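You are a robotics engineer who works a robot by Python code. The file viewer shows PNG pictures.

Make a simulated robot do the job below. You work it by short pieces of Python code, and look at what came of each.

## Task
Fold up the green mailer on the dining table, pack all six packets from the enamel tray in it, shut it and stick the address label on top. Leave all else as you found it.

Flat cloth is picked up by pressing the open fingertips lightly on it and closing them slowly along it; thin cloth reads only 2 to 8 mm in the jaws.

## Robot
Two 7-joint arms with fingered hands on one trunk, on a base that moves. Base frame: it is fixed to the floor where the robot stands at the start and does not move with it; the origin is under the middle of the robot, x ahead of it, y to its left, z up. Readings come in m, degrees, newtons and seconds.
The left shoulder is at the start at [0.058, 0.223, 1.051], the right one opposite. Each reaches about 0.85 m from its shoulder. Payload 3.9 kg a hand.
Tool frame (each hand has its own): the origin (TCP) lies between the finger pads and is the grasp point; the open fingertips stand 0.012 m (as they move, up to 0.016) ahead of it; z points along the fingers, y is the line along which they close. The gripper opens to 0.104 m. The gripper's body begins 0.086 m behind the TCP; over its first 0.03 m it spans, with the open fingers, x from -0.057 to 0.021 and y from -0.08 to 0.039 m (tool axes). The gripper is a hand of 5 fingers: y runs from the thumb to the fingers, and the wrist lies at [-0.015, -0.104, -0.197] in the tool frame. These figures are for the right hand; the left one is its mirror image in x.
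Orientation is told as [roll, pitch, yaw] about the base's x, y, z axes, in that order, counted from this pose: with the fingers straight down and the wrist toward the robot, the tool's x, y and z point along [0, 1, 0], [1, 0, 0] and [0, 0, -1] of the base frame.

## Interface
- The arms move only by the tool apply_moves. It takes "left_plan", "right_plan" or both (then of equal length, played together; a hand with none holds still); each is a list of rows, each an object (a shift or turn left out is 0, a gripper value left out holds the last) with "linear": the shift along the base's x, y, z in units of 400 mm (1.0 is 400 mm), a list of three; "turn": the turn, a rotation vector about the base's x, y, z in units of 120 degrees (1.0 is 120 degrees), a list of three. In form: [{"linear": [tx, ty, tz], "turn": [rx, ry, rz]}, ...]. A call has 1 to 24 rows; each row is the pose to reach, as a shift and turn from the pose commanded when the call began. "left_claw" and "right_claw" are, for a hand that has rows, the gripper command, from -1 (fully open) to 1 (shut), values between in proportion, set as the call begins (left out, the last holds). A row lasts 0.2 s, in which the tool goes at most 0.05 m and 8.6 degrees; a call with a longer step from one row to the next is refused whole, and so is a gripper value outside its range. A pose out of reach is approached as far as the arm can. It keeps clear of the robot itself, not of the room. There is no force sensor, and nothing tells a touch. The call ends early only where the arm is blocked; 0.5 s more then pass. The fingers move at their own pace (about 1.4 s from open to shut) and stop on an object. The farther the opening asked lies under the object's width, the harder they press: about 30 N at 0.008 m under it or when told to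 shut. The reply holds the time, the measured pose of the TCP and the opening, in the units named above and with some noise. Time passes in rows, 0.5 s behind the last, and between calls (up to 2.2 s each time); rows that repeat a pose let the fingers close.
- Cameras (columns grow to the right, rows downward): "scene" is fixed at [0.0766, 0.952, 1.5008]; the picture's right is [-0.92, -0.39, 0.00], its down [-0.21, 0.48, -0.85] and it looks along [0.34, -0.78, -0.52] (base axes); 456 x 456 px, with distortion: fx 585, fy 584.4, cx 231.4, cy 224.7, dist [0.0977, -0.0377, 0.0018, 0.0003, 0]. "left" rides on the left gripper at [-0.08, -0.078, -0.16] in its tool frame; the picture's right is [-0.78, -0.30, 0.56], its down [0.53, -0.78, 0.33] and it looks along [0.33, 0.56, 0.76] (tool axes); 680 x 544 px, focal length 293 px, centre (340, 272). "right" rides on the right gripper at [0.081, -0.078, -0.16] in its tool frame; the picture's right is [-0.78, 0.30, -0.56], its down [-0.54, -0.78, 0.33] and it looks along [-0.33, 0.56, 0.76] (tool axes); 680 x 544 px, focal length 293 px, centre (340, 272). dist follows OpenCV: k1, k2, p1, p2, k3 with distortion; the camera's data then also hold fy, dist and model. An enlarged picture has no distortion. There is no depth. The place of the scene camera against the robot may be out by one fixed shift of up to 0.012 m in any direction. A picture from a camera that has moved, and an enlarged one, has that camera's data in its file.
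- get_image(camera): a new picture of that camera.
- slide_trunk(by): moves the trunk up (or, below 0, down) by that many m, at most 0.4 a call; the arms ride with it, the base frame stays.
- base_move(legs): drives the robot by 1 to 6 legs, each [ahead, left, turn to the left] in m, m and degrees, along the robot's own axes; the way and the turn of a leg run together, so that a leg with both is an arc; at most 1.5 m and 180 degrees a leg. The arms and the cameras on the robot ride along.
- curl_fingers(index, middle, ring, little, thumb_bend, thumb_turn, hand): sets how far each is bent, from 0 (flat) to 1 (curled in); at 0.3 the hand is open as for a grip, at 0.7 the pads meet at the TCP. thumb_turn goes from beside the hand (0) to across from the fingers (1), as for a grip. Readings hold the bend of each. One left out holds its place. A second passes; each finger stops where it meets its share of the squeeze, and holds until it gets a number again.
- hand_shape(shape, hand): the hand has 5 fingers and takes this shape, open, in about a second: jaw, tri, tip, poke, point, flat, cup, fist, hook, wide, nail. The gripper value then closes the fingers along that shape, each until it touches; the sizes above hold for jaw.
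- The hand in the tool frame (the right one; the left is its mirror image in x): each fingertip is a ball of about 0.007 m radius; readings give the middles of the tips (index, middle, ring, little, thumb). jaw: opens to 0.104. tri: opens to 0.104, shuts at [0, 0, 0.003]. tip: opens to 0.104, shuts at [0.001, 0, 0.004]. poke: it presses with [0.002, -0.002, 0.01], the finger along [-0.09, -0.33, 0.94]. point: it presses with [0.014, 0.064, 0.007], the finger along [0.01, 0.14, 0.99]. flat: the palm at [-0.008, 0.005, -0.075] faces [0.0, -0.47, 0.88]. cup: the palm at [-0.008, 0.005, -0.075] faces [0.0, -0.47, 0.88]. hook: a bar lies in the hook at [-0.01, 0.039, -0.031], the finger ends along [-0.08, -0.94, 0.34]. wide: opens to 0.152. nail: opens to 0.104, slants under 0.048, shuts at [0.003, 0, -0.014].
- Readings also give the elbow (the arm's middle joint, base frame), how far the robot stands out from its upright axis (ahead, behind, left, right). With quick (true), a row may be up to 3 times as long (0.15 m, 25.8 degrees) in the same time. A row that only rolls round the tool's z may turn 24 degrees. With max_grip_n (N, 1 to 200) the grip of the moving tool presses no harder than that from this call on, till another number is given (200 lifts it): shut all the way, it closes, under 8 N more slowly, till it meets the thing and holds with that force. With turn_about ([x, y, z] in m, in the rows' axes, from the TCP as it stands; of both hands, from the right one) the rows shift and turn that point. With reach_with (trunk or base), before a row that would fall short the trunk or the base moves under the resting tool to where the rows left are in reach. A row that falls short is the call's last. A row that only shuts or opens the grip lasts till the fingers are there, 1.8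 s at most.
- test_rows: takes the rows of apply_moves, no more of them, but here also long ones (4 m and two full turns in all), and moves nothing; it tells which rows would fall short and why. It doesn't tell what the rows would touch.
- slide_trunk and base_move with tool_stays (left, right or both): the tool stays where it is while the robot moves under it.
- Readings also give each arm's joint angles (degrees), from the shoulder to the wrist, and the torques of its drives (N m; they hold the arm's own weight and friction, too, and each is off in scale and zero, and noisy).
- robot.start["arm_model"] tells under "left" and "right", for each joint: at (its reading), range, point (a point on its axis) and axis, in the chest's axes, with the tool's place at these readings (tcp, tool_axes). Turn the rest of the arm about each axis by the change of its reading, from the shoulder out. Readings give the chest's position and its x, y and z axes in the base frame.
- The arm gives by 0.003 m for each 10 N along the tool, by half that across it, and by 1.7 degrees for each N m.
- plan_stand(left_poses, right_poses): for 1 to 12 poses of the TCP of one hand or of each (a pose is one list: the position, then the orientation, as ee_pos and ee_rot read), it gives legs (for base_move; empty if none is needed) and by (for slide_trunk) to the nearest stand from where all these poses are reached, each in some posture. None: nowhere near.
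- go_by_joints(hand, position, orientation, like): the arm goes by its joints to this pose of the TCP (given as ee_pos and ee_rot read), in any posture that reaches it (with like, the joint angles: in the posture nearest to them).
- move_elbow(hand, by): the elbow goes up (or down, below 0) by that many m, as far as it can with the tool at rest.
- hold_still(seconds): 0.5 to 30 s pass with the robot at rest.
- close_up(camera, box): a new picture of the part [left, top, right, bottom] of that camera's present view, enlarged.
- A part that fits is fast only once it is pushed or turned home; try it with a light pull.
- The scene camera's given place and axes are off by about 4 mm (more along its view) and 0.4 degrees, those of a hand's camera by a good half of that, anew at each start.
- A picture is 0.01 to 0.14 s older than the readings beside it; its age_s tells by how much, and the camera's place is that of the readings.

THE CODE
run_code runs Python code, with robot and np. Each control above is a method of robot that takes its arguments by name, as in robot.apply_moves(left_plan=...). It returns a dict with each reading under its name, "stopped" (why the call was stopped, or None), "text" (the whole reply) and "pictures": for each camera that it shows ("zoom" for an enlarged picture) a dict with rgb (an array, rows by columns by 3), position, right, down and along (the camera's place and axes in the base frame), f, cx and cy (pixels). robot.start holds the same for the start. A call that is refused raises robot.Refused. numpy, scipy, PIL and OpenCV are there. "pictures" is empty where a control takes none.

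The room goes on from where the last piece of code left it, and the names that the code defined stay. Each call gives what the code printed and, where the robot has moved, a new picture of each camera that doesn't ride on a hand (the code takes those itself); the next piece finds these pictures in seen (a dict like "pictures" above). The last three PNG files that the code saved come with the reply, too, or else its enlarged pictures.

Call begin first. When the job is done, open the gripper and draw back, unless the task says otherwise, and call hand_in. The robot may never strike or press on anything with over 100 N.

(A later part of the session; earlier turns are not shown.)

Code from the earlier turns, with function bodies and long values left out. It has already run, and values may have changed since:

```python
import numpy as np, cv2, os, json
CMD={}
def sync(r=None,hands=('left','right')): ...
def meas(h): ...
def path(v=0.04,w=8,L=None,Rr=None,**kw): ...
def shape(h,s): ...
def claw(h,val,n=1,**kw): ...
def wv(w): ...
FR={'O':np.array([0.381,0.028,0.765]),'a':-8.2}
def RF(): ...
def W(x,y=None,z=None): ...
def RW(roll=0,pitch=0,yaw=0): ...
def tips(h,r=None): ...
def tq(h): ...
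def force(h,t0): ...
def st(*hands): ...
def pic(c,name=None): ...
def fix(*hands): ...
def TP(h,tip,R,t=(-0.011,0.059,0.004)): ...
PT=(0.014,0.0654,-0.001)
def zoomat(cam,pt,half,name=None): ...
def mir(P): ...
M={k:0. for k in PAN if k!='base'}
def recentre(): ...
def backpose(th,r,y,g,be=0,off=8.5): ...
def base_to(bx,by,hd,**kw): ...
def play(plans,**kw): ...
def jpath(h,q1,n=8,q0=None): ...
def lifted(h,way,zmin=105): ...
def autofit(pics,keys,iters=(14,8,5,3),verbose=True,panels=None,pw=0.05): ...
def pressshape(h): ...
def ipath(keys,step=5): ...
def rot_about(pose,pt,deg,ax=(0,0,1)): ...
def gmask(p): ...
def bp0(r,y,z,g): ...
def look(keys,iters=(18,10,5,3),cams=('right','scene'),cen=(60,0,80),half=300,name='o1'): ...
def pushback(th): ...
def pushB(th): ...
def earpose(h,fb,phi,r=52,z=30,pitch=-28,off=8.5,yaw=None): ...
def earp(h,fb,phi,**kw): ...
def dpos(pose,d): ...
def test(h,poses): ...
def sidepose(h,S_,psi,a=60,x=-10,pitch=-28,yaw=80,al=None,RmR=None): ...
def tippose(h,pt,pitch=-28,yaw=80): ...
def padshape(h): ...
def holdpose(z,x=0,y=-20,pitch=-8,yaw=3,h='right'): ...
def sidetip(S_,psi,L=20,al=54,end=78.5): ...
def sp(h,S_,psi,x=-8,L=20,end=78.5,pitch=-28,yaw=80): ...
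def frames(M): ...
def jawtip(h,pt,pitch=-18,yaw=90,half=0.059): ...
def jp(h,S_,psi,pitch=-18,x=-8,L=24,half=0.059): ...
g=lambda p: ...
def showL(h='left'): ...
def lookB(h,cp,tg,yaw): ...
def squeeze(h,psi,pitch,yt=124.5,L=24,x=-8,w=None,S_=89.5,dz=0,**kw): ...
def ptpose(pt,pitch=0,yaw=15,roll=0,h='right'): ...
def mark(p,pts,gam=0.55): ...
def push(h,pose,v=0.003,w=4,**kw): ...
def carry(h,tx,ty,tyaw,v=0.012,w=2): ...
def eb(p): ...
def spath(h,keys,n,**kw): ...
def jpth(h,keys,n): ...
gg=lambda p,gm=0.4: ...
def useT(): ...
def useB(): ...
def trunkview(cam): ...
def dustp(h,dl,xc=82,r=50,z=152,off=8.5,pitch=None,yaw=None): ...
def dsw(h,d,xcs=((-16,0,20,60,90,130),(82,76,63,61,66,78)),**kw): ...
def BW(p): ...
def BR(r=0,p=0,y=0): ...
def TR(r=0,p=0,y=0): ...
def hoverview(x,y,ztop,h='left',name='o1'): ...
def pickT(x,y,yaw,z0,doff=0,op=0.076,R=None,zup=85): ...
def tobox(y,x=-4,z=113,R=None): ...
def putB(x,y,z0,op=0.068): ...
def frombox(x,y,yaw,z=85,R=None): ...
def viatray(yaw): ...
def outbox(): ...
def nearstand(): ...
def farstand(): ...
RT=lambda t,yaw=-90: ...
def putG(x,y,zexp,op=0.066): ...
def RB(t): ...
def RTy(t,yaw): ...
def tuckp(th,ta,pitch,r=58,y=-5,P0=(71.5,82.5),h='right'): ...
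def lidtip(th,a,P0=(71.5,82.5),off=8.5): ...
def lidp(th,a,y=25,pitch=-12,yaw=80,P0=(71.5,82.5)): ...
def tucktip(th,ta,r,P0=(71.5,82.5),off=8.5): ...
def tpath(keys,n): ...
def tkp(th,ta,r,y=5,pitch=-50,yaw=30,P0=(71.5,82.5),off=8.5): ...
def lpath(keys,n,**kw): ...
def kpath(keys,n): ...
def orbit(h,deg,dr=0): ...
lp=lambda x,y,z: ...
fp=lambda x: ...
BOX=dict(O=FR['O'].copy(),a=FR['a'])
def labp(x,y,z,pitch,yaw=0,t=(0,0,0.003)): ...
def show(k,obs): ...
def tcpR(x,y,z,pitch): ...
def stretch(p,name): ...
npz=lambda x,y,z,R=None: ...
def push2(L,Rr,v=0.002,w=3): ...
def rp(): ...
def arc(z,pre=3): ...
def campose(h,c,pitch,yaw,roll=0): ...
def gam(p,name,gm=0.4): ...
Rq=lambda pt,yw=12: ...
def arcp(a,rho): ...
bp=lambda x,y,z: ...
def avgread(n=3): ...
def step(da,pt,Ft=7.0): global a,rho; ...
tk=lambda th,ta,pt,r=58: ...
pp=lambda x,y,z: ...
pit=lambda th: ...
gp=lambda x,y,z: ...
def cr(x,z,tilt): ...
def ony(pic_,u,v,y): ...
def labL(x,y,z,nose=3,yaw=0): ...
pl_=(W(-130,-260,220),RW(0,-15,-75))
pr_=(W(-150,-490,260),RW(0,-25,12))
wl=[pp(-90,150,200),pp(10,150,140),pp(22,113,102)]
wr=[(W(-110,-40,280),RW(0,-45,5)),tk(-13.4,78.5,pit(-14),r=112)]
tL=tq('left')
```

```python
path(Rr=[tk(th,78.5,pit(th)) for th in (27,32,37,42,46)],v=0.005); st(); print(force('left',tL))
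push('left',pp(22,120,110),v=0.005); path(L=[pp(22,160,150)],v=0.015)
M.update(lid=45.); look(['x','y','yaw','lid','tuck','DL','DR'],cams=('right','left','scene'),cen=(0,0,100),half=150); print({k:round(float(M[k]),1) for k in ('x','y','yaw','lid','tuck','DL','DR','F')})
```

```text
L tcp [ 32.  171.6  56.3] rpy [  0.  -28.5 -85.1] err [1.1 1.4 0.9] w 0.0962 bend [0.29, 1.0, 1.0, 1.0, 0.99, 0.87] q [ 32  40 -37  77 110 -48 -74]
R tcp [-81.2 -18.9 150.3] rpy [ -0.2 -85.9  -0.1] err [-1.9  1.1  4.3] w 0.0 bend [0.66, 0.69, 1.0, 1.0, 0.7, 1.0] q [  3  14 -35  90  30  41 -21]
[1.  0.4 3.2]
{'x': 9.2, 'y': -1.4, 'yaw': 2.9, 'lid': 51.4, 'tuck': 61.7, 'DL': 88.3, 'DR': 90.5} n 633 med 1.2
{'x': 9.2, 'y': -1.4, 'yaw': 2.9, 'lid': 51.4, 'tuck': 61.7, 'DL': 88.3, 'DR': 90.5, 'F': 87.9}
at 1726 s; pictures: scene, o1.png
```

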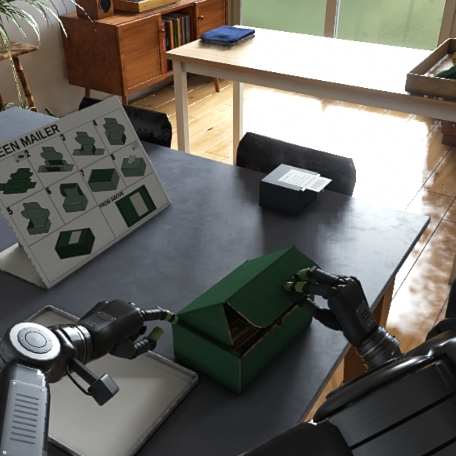

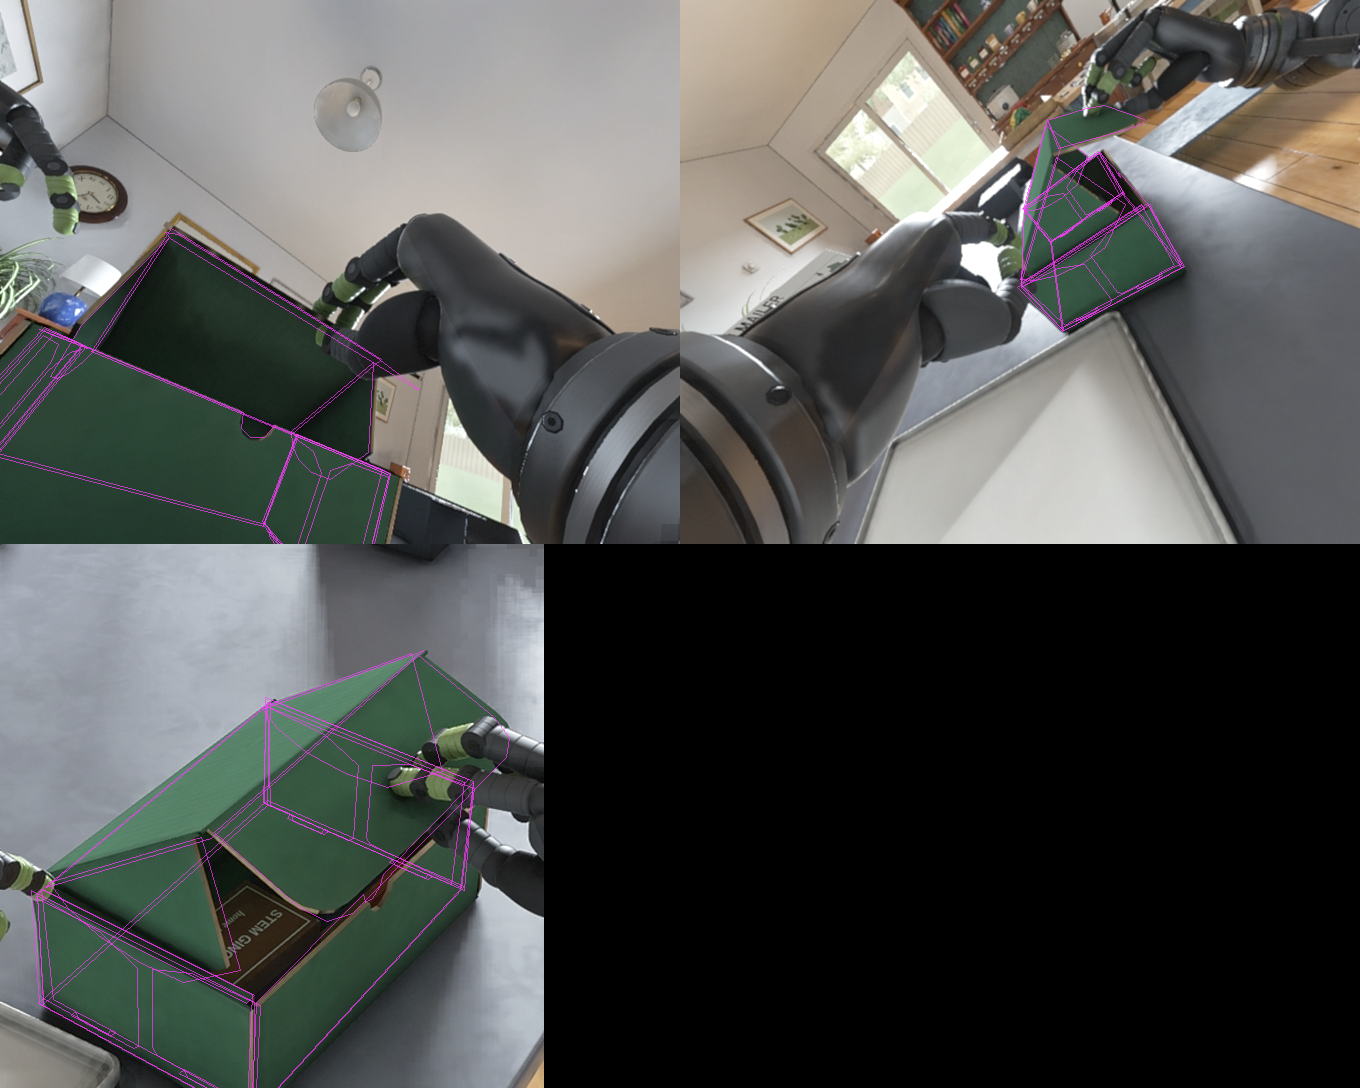

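```python
claw('right',wv(0.04),n=6,max_grip_n=200)
p,R=CMD['right']; path(Rr=[(p+RF()@np.array([-0.05,0,-0.003]),R),(W(-170,-60,170),RW(0,-55,12))],v=0.01)
M.update(x=3.,y=0.,yaw=1.,lid=38.,tuck=72.,DL=88.,DR=88.); look(['x','y','yaw','lid','tuck'],cams=('right','left','scene'),cen=(0,0,100),half=150); print({k:round(float(M[k]),1) for k in ('x','y','yaw','lid','tuck','DL','DR','F')})
```

```text
{'x': 4.2, 'y': -0.5, 'yaw': 0.0, 'lid': 28.2, 'tuck': 78.7} n 800 med 1.45
{'x': 4.2, 'y': -0.5, 'yaw': 0.0, 'lid': 28.2, 'tuck': 78.7, 'DL': 88.0, 'DR': 88.0, 'F': 87.9}
at 1732 s; pictures: scene, o1.png
```

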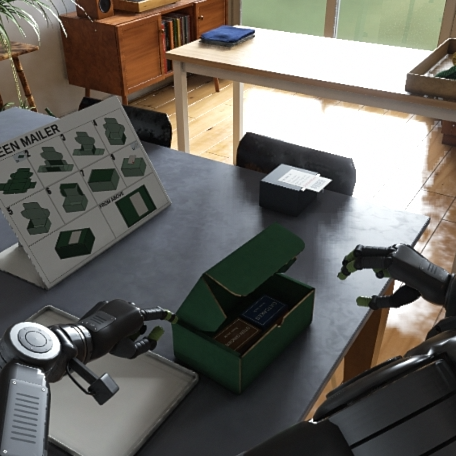

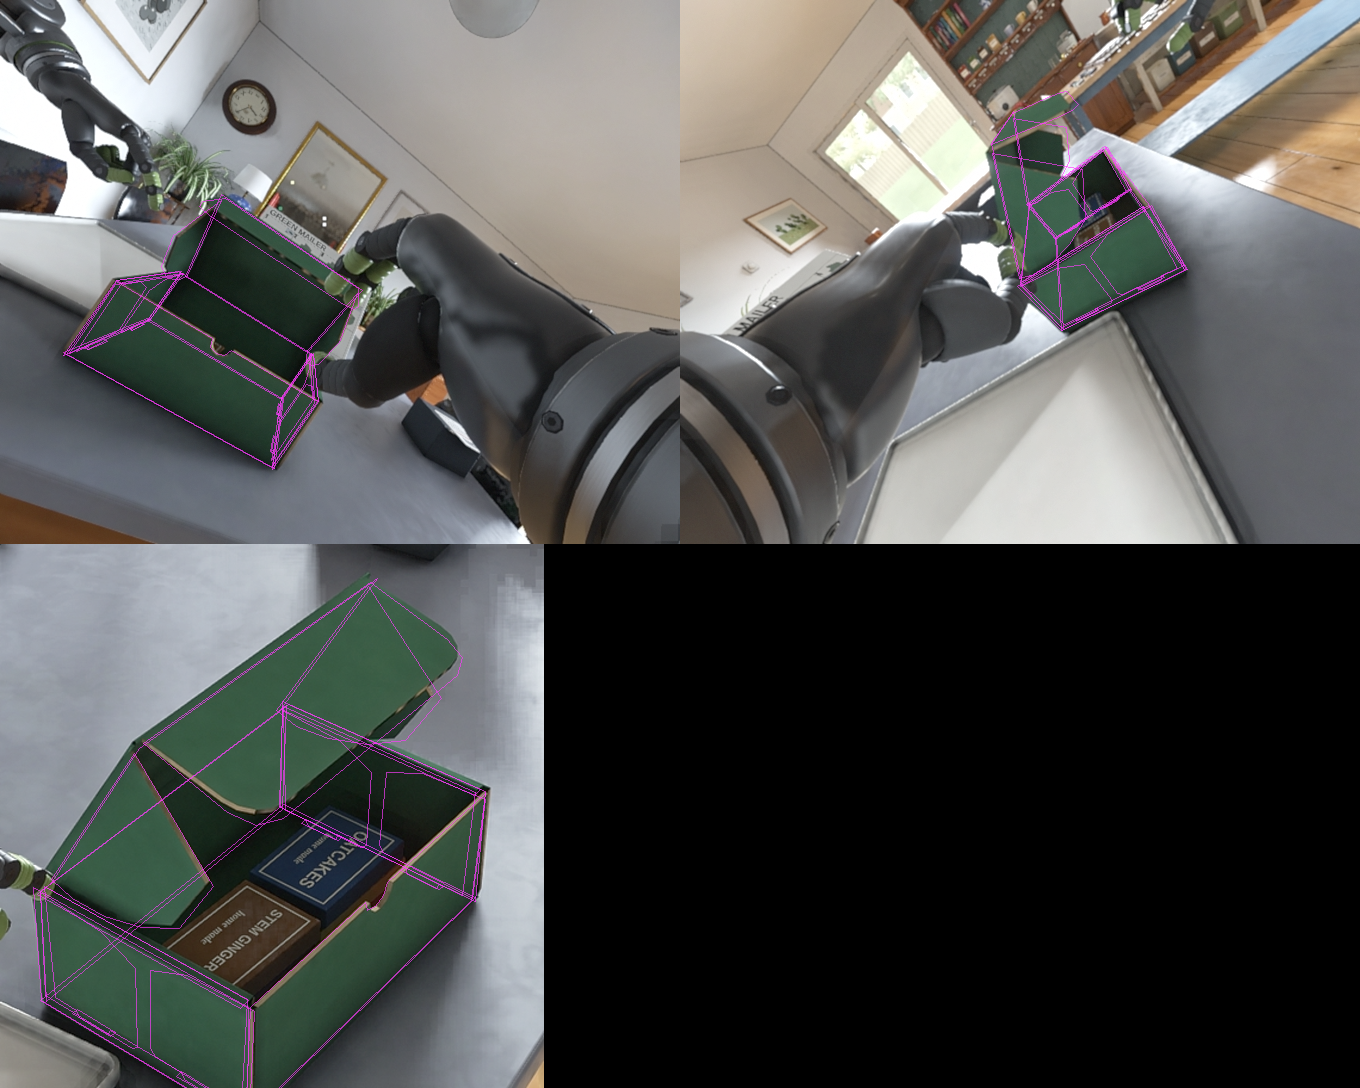

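```python
M.update(lid=26.,tuck=74.); look(['x','y','yaw','lid','tuck'],iters=(8,5,3),cams=('right','left','scene'),cen=(0,0,100),half=150,name='o0'); print({k:round(float(M[k]),1) for k in ('x','y','yaw','lid','tuck')})
recentre(); BOX['O']=FR['O'].copy(); BOX['a']=FR['a']
shape('right','point')
ld=lambda th,a=118,y=30:lidp(th,a,y=y,pitch=-6,yaw=88,P0=(71.5,82))
tkq=lambda th,ta,r=55,off=8.5:tkp(th,ta,r,y=-5,pitch=-52,yaw=18,P0=(71.5,82),off=off)
wl=[(W(60,230,200),RW(0,-15,-88)),(W(65,120,220),RW(0,-6,-88)),ld(17)]; test('left',wl+[ld(40),ld(90)]); test('right',[tkq(42,72,off=35),tkq(54,107),tkq(62,106)])
```

```text
{'x': 4.7, 'y': -0.3, 'yaw': 0.2, 'lid': 26.3, 'tuck': 86.3} n 861 med 1.42
{'x': 4.7, 'y': -0.3, 'yaw': 0.2, 'lid': 26.3, 'tuck': 86.3}
frame in table coords [-28.1 170.2   0. ] -6.690891535756183
every row is in reach
every row is in reach
at 1734 s; pictures: scene, o0.png
```

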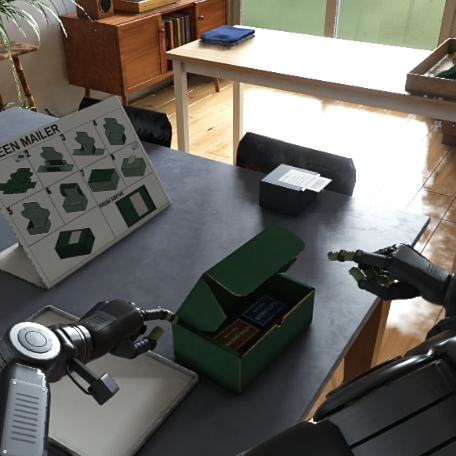

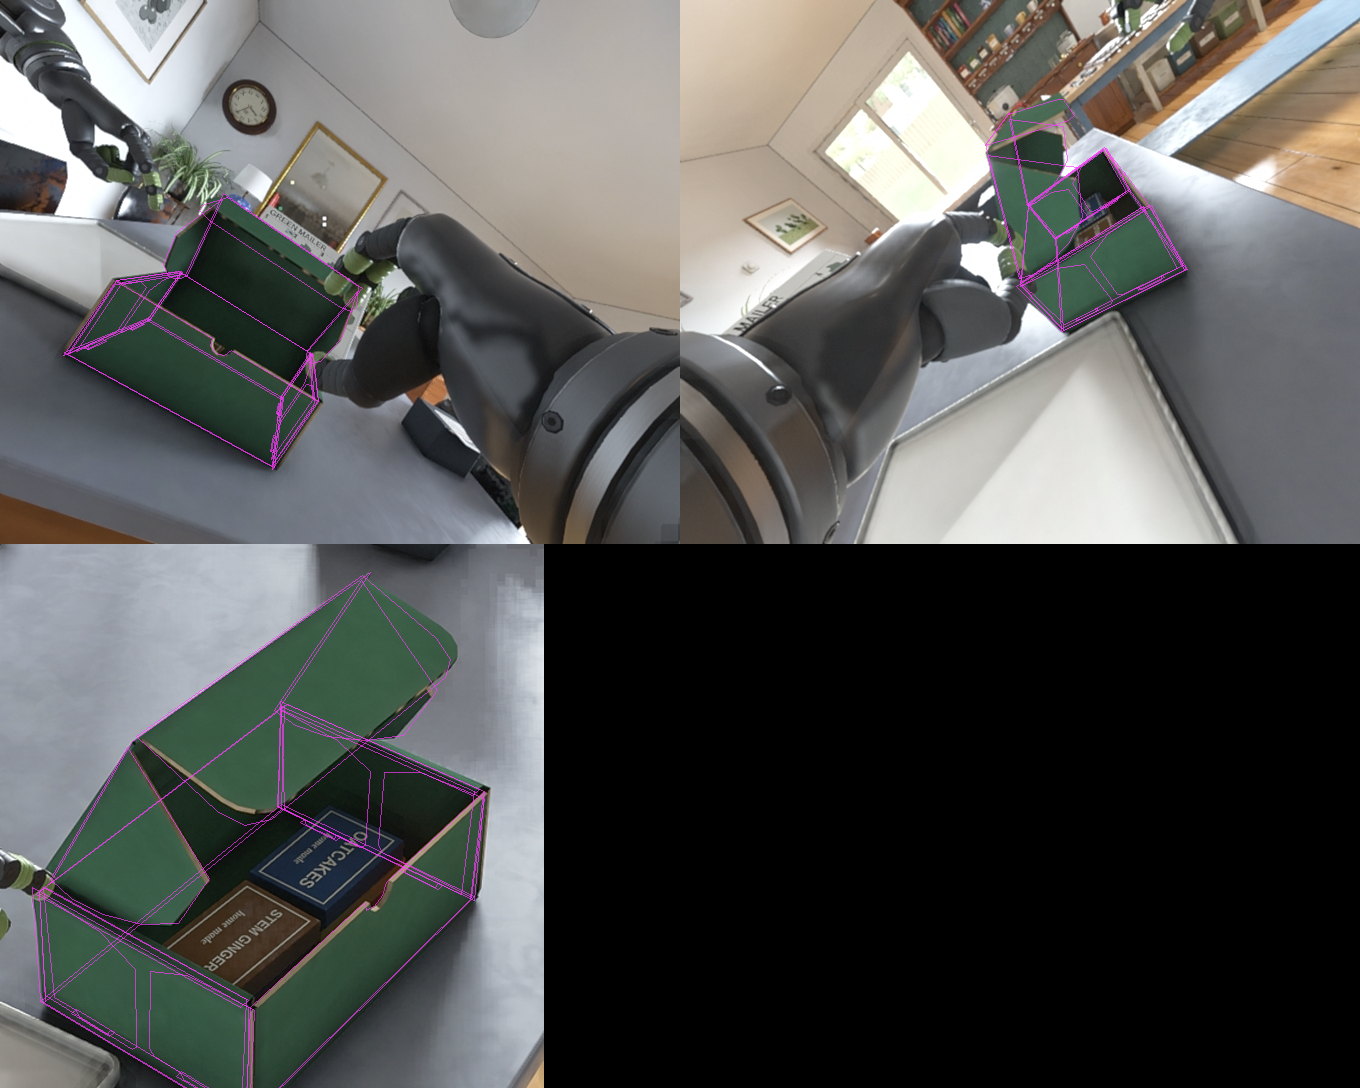

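```python
path(L=wl,v=0.02); fix('left'); tL=tq('left')
path(L=[ld(th) for th in (22,27,32,37,43)],v=0.005); print(tips('left')[0],force('left',tL))
path(Rr=[tkq(43,77,off=32)],v=0.012); fix('right'); tR=tq('right'); print(tips('right')[0])
M.update(lid=42.,tuck=77.); look([],cams=('right','scene'),cen=(0,0,100),half=150);
```

```text
[ -1.1  34.2 172.2] [0.5 1.6 1.8]
[-85.4  -5.8 183.5]
at 1745 s; pictures: scene, o1.png
```

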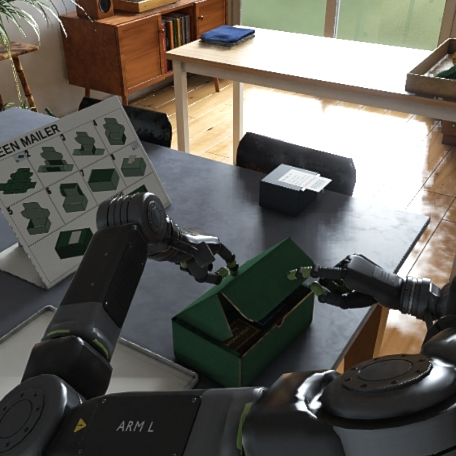

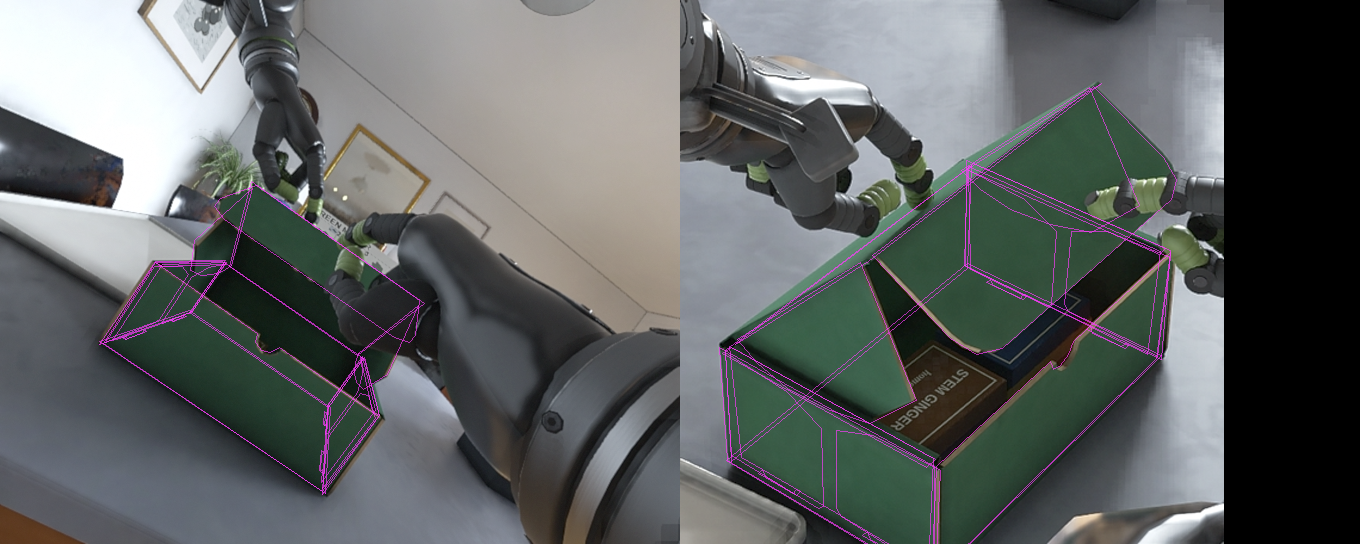

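```python
keys=[(43,77),(44,85),(45,93),(47,99),(50,104),(53,107)]
path(L=[ld(th) for th,ta in keys],Rr=[tkq(th,ta,r=52) for th,ta in keys],v=0.004); print(tips('left')[0],force('left',tL),tips('right')[0],force('right',tR))
M.update(lid=52.,tuck=107.); look([],cams=('right','scene'),cen=(0,0,90),half=150); zs=zoomat('scene',(-68,60,90),60,'zs1'); gam(zs,'zs1',0.6)
```

```text
[-15.6  32.7 156.6] [0.  0.9 0.9] [-66.9  -5.4 121.2] [-8.5 -1.6  3.7]
at 1749 s; pictures: scene, o1.png, zs1.png
```

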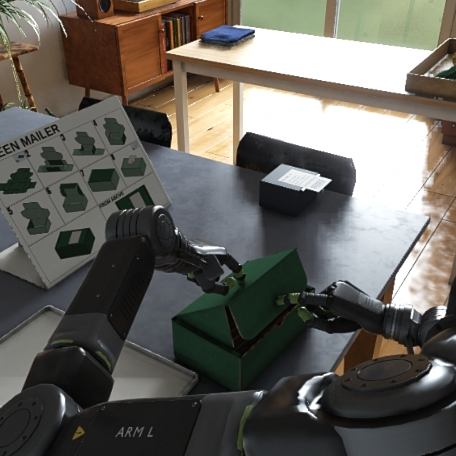

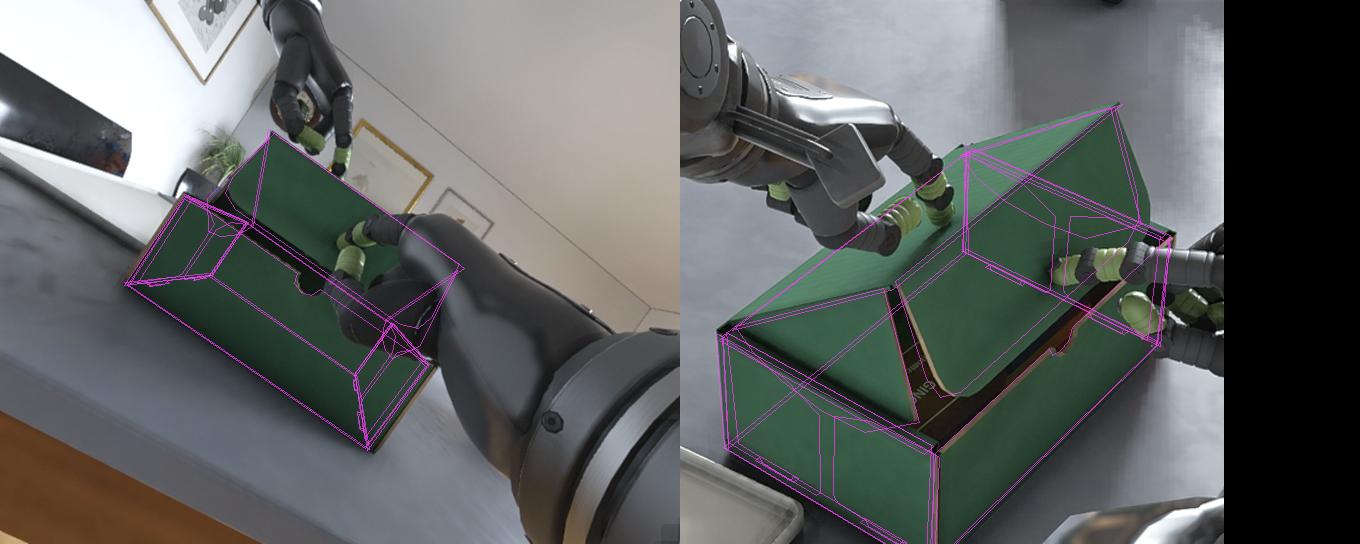

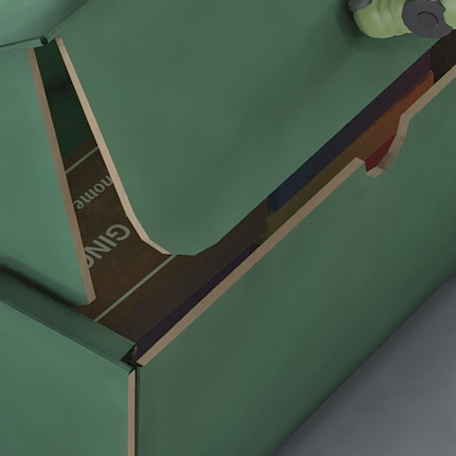

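```python
keys=[(56,106.5),(59,105.5),(62,104.5),(65,103)]
path(L=[ld(th) for th,ta in keys],Rr=[tkq(th,ta,r=r_) for (th,ta),r_ in zip(keys,(52,51,49,46))],v=0.004); print(tips('left')[0],force('left',tL),tips('right')[0],force('right',tR))
zs0=zoomat('scene',(-68,60,90),60,'zs0'); gam(zs0,'zs0',0.6)
path(Rr=[tkq(65,103,r=44,off=14),tkq(65,103,r=44,off=40)],v=0.004)
M.update(lid=64.,tuck=102.); look([],cams=('right','scene'),cen=(0,0,90),half=150);
```

```text
[-23.4  32.8 149.1] [ 4.8  2.3 12.8] [-73.8  -3.4  99.7] [-7.   0.   4.7]
at 1754 s; pictures: scene, zs0.png, o1.png
```

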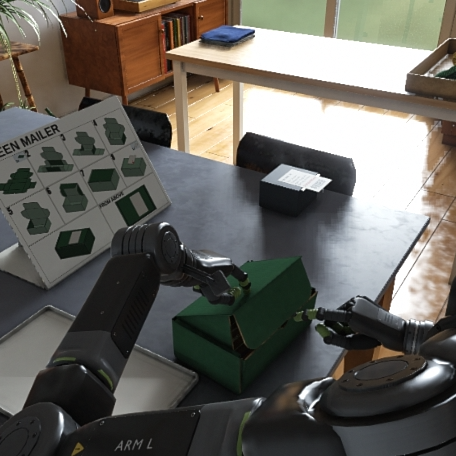

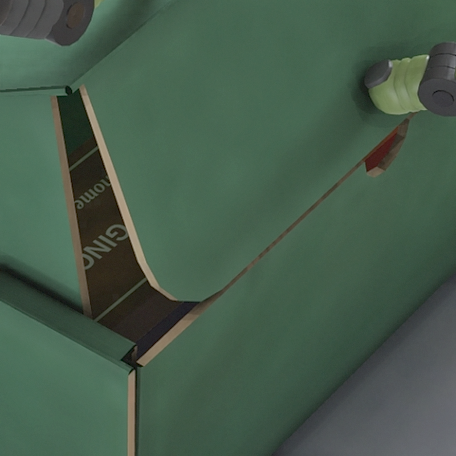

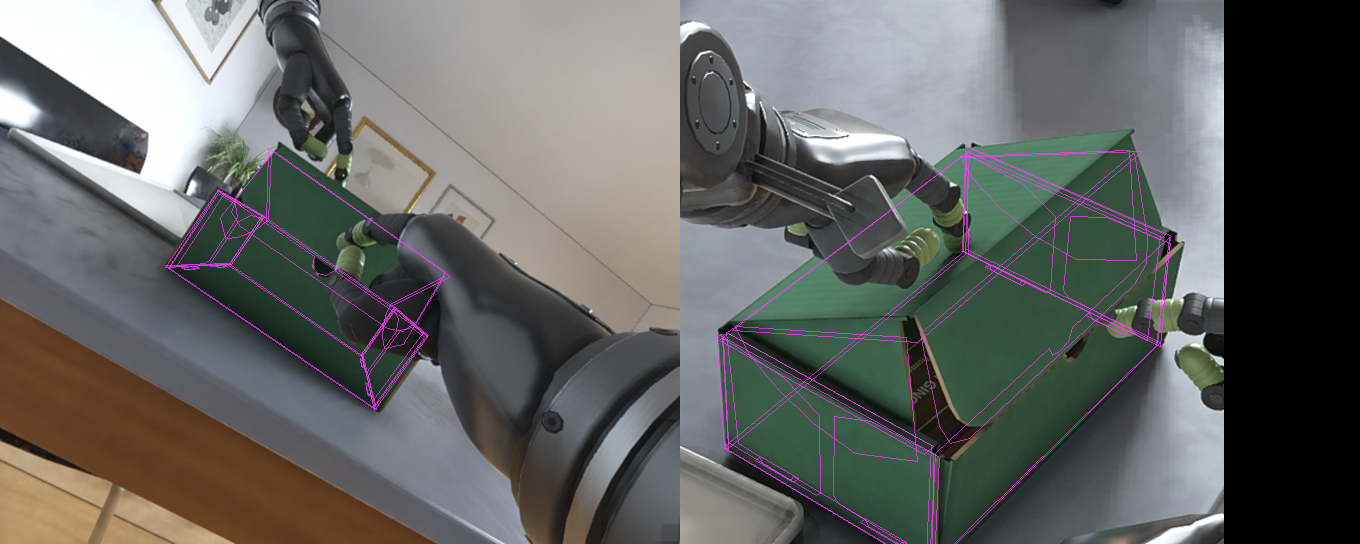

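```python
path(L=[ld(th) for th in (61,57,53,50)],v=0.004); print(tips('left')[0],force('left',tL))
M.update(lid=50.,tuck=85.,F=85.); look(['x','y','yaw','lid','tuck'],cams=('right','scene'),cen=(0,0,90),half=150); print({k:round(float(M[k]),1) for k in ('x','y','yaw','lid','tuck','F')})
zs=zoomat('scene',(-68,70,70),70,'zs1'); gam(zs,'zs1',0.6); zl=zoomat('left',(-70,60,85),60,'zl1'); gam(zl,'zl1',0.6)
```

```text
[-12.9  34.9 164.2] [0.4 0.6 0.8]
{'x': -0.3, 'y': 0.1, 'yaw': 0.3, 'lid': 54.6, 'tuck': 81.7} n 430 med 1.26
{'x': -0.3, 'y': 0.1, 'yaw': 0.3, 'lid': 54.6, 'tuck': 81.7, 'F': 85.0}
at 1756 s; pictures: scene, o1.png, zs1.png, zl1.png
```

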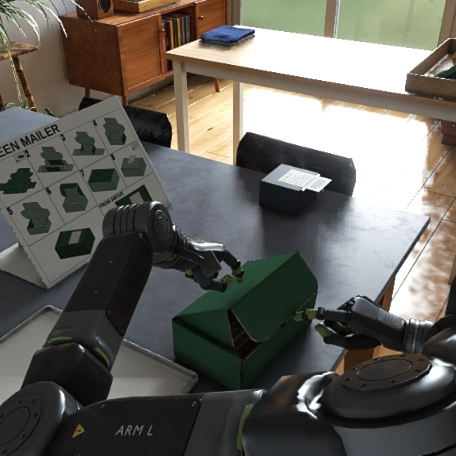

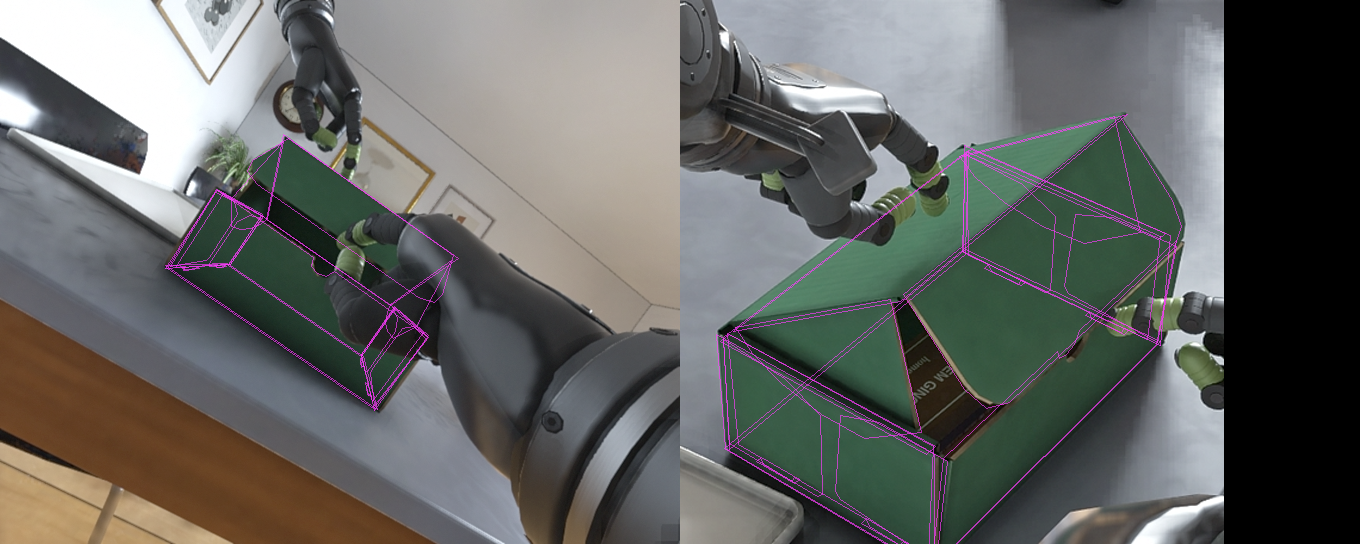

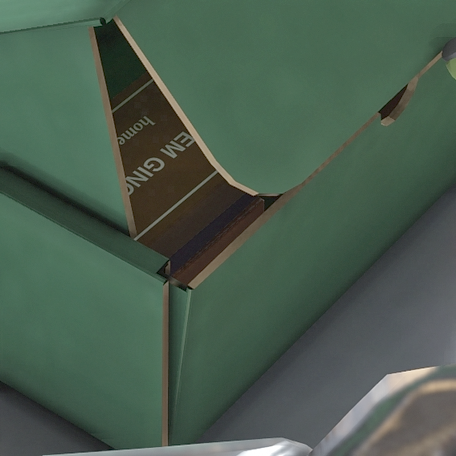

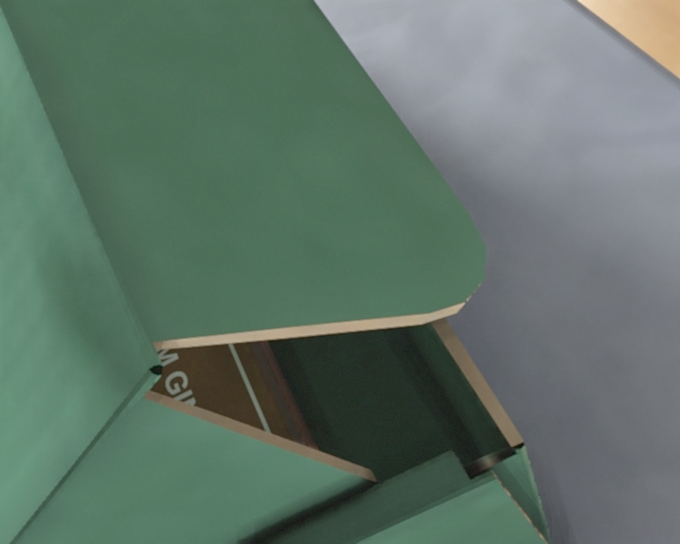

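```python
print(tips('right')[0])
path(Rr=[(TP('right',(-120,-5,108),RW(0,-52,18),PT),RW(0,-52,18)),tkq(55,82,r=52,off=35),tkq(55,82,r=52,off=16)],L=[None,None,ld(53)],v=0.008); fix('right'); tR=tq('right')
keys=[(54,86),(54,94),(54,102),(54,108),(54,112)]
path(L=[ld(th) for th,ta in keys],Rr=[tkq(th,ta,r=50) for th,ta in keys],v=0.004); print(tips('left')[0],force('left',tL),tips('right')[0],force('right',tR))
zs=zoomat('scene',(-68,70,80),70,'zs1'); gam(zs,'zs1',0.6); zl=zoomat('left',(-70,60,85),60,'zl1'); gam(zl,'zl1',0.6)
M.update(lid=54.,tuck=108.); look([],cams=('right','scene'),cen=(0,0,90),half=150);
```

```text
[-103.2   -7.2  105.8]
[-16.8  35.5 156.7] [ 0.5 -0.4  0.5] [-62.9  -6.8 116. ] [-5.4 -1.6  2. ]
at 1762 s; pictures: scene, zs1.png, zl1.png, o1.png
```

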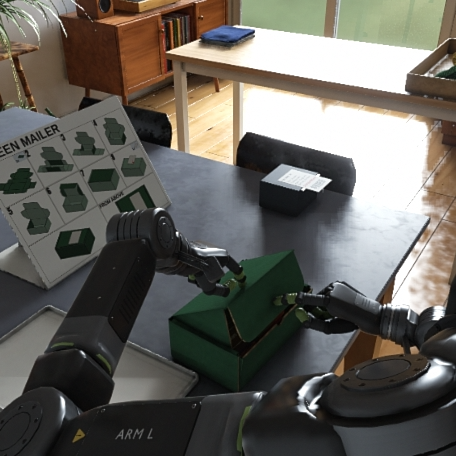

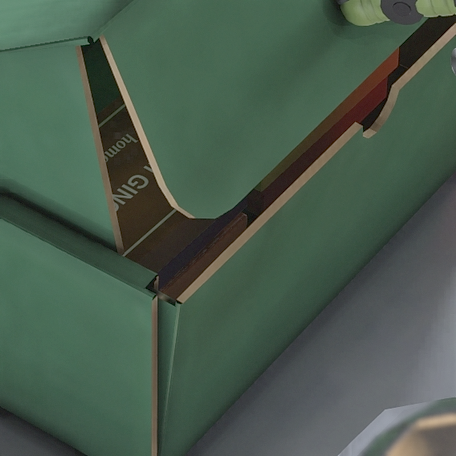

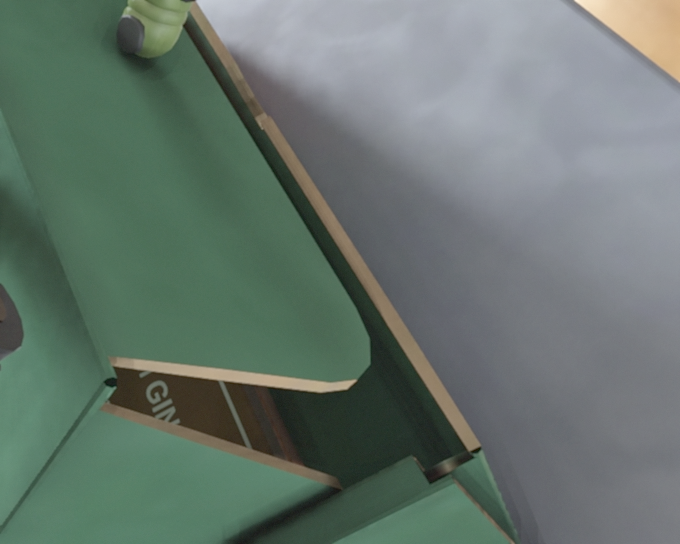

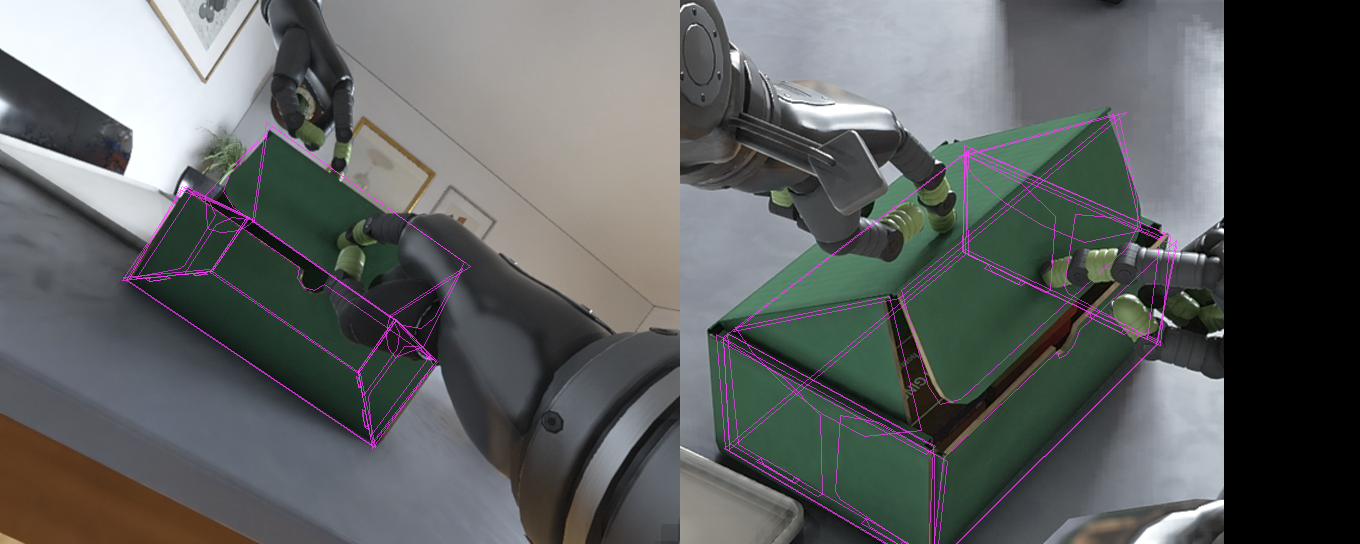

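```python
p,R=meas('left')
show('tuck c1',[(zs,176,208),(zl,326,380)]); show('tuck c2',[(zs,192,218),(zl,357,380)]); show('tuck c3',[(zs,217,218),(zl,371,345)]); show('wall inner',[(zs,174,299),(zl,470,453)]); show('notch in',[(zs,358,123),(zl,256,123)]); show('side wall',[(zs,156,294),(zl,456,481)]);
```

```text
tuck c1 [-58.4  85.   92.9] tool [-53.8   4.7  58. ] [array([-2.5,  1.1]), array([ 0.3, -4. ])]
tuck c2 [-64.5  87.1  93.1] tool [-59.9   2.5  57.6] [array([-6.4,  2.8]), array([  0.9, -10.4])]
tuck c3 [-69.9  81.2  91.9] tool [-65.4   8.   59.3] [array([-5.5,  2.8]), array([ 0.3, -9.2])]
wall inner [-74.8 107.4  82.4] tool [-69.5 -19.2  66.1] [array([-2.4,  0.9]), array([ 0.6, -3.9])]
notch in [-69.8   3.1  76.3] tool [-67.9  84.   83.1] [array([-1.8,  2.3]), array([-1.2, -3.4])]
side wall [-70.6 111.6  84.9] tool [-65.1 -22.9  63.2] [array([-4.3,  1.3]), array([ 1.3, -6.9])]
at 1762 s; pictures: none, as the robot has not moved
```

```python
for th,ta,r_ in [(56,113,50),(58,113,50),(60,113,49),(62,112,48),(65,110,45)]:
    push2(ld(th),tkq(th,ta,r=r_),v=0.002); F=force('left',tL); print(th,tips('left')[0],F,tips('right')[0],force('right',tR))
    if F[2]>7: break
zs=zoomat('scene',(-68,70,80),70,'zs1'); gam(zs,'zs1',0.6); zl=zoomat('left',(-70,60,85),60,'zl1'); gam(zl,'zl1',0.6)
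```

```text
56 [-20.7  35.9 154.2] [0.3 1.5 2. ] [-63.2  -3.6 111.9] [-6.5 -1.7  2.5]
58 [-22.8  35.  148.6] [0.3 0.2 1.1] [-62.3  -4.  105.5] [-5.3 -0.7  2.1]
60 [-23.6  33.9 146. ] [0.2 1.4 2.7] [-64.   -4.4 102.5] [-5.1  0.1  1.4]
62 [-27.   32.8 143.1] [0.9 1.1 2.5] [-65.1  -5.4  99.1] [-5.  -0.3  0.7]
65 [-30.   35.8 138.6] [0.5 0.8 3.4] [-67.3  -3.4  96.7] [-3.4 -1.1  0.7]
at 1768 s; pictures: scene, zs1.png, zl1.png
```

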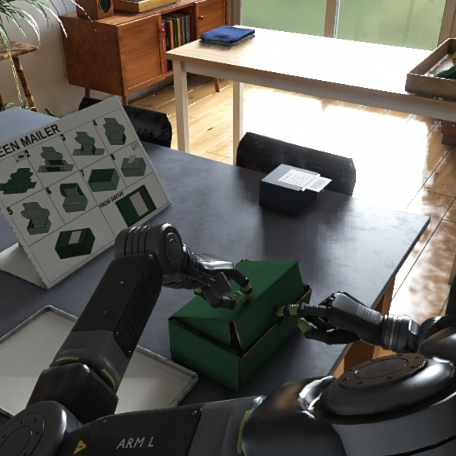

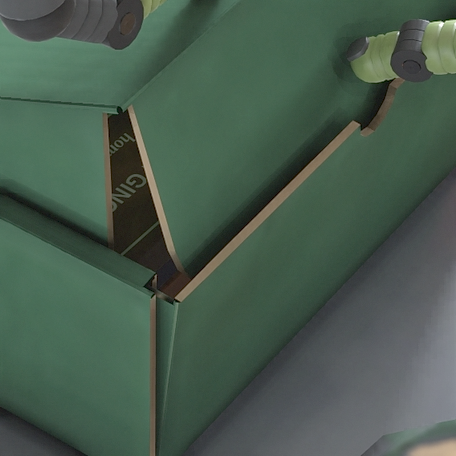

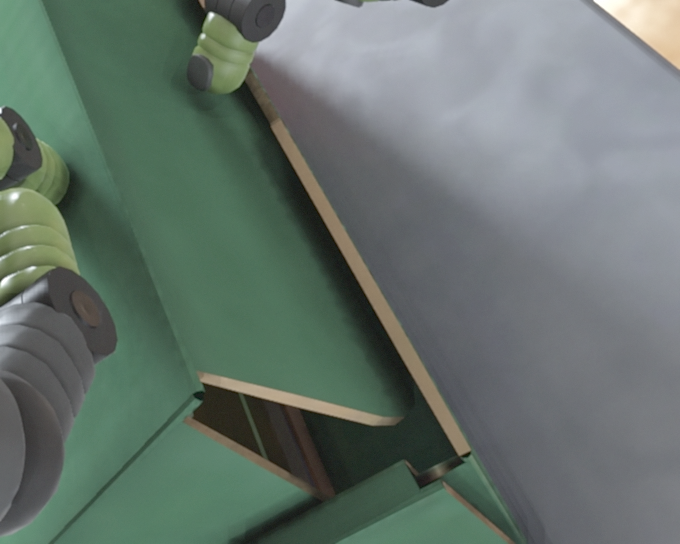

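```python
path(Rr=[tkq(65,110,r=42,off=18),(TP('right',(-110,-20,100),RW(0,-52,18),PT),RW(0,-52,18))],v=0.004)
for th in (70,75,80,84,87,90,92,93.5):
    x,z=lidtip(th,118,(76,82)); Rr_=RW(0,-6,-88); push('left',(TP('left',(x,30,z),Rr_,PT),Rr_),v=0.004); F=force('left',tL); print(th,tips('left')[0],F)
    if F[2]>9: break
M.update(lid=90.,tuck=88.,x=5.); look(['x','y','yaw'],cams=('right','scene'),cen=(0,0,60),half=150); print({k:round(float(M[k]),1) for k in ('x','y','yaw','lid','tuck','F')})
```

```text
70 [-32.3  34.6 130.9] [ 0.2 -0.2  2. ]
75 [-33.3  34.2 118.4] [0.6 0.3 3.4]
80 [-38.   33.6 109.7] [0.2 0.6 4.3]
84 [-39.9  33.9 102.7] [0.5 0.2 4.1]
87 [-42.   34.5  97.3] [0.2 1.3 4.1]
90 [-42.4  34.1  91.1] [1.1 0.1 2.4]
92 [-42.4  35.1  86.8] [0.7 0.4 2.8]
93.5 [-41.   33.4  83.6] [1.1 1.4 5.6]
{'x': 6.0, 'y': 1.1, 'yaw': 1.9} n 515 med 1.26
{'x': 6.0, 'y': 1.1, 'yaw': 1.9, 'lid': 90.0, 'tuck': 88.0, 'F': 85.0}
at 1778 s; pictures: scene, o1.png
```

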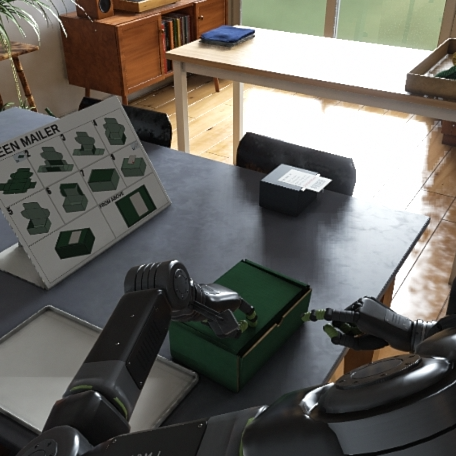

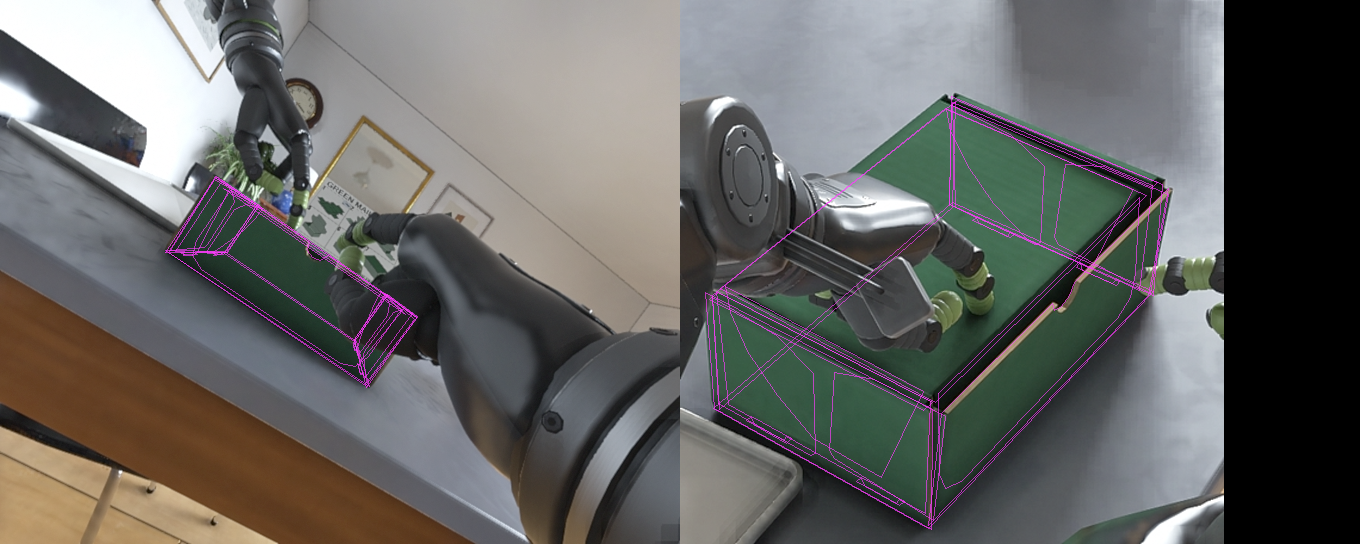

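```python
recentre(); BOX['O']=FR['O'].copy(); BOX['a']=FR['a']
push('left',(CMD['left'][0]+[0,0,0.012],CMD['left'][1]),v=0.003)
path(L=[bp(-30,20,130),bp(100,-20,125),bp(96,-22,70)],Rr=[None,None,npz(-98,-22,66,RW(0,-52,12))],v=0.015); fix('left','right'); tL=tq('left'); tR=tq('right'); rp()
zs=zoomat('scene',(0,0,60),150,'zs1'); zl=zoomat('left',(72,100,75),45,'zl1'); gam(zl,'zl1',0.6); zl2=zoomat('left',(-70,0,80),60,'zl2'); gam(zl2,'zl2',0.6)
```

```text
frame in table coords [-22.  170.6   0. ] -4.811812575918811
[-97.9 -21.1  68.7] [0. 0. 0.] 0.29 | [ 96.2 -19.6  68.5] [0. 0. 0.]
at 1784 s; pictures: scene, zs1.png, zl1.png, zl2.png
```

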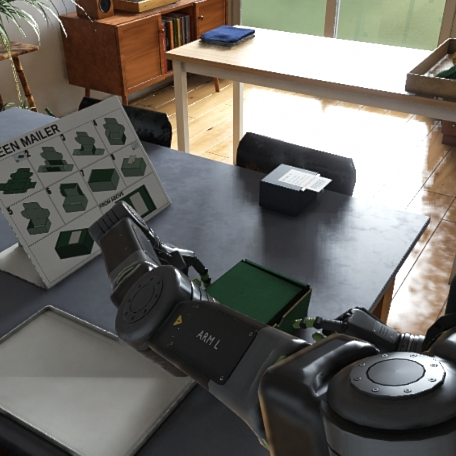

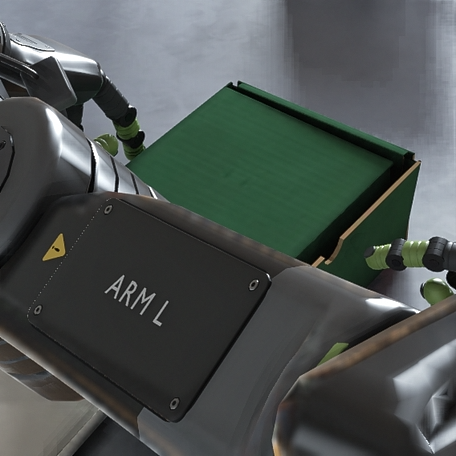

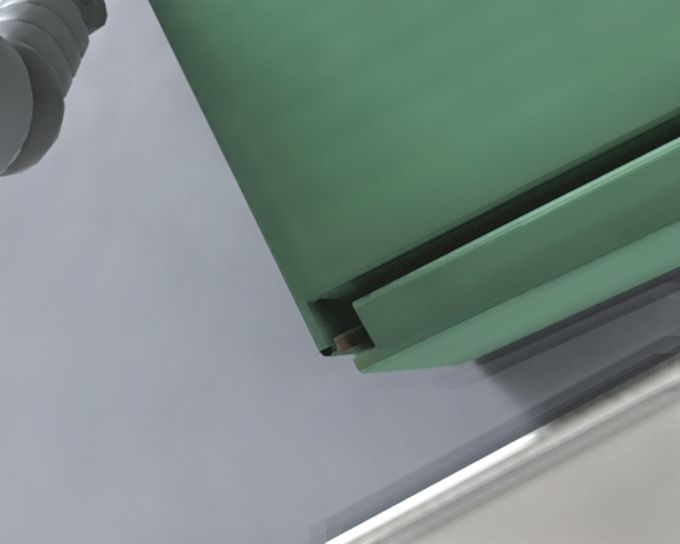

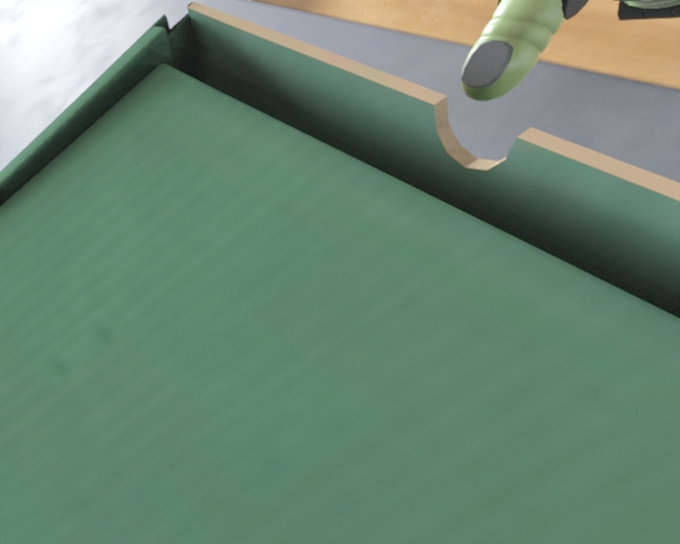

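```python
Rw_=RW(0,-52,12)
for xl,xr in ((87,-88),(84,-85),(82,-82),(80,-79.5),(78.5,-77.5),(77,-76)):
    push2(bp(xl,-22,71),npz(xr,-22,65,Rw_),v=0.002); print(xl,xr,end=' '); rp()
    if force('left',tL)[0]>8: break
zl=zoomat('left',(72,100,75),45,'zl1'); gam(zl,'zl1',0.6); zl2=zoomat('left',(-70,0,80),90,'zl2'); gam(zl2,'zl2',0.6); zs=zoomat('scene',(0,-60,70),110,'zs1')
```

```text
87 -88 [-87.  -21.8  66.9] [-2.  -0.2  0.6] 0.29 | [ 86.9 -20.4  71.2] [-0.5 -0.8  0.4]
84 -85 [-85.4 -20.7  67.3] [-0.3  0.7 -0.6] 0.29 | [ 85.1 -17.8  70.4] [ 1.2 -1.3 -0.1]
82 -82 [-83.8 -22.4  69.8] [-2.3  0.8  0.2] 0.3 | [ 82.8 -18.   69.9] [ 2.1 -0.2  1.5]
80 -79.5 [-79.9 -22.4  69.8] [-4.3  0.3 -0. ] 0.28 | [ 81.7 -18.2  69.3] [ 2.3 -0.6  1.1]
78.5 -77.5 [-80.3 -23.6  70. ] [-6.1  0.1  0.8] 0.29 | [ 81.1 -19.1  71.5] [ 2.6 -0.5  0.9]
77 -76 [-80.1 -23.6  69.8] [-8.   1.   1.9] 0.29 | [ 80.4 -19.1  71.5] [ 3.7 -0.4 -0.2]
at 1789 s; pictures: scene, zl1.png, zl2.png, zs1.png
```

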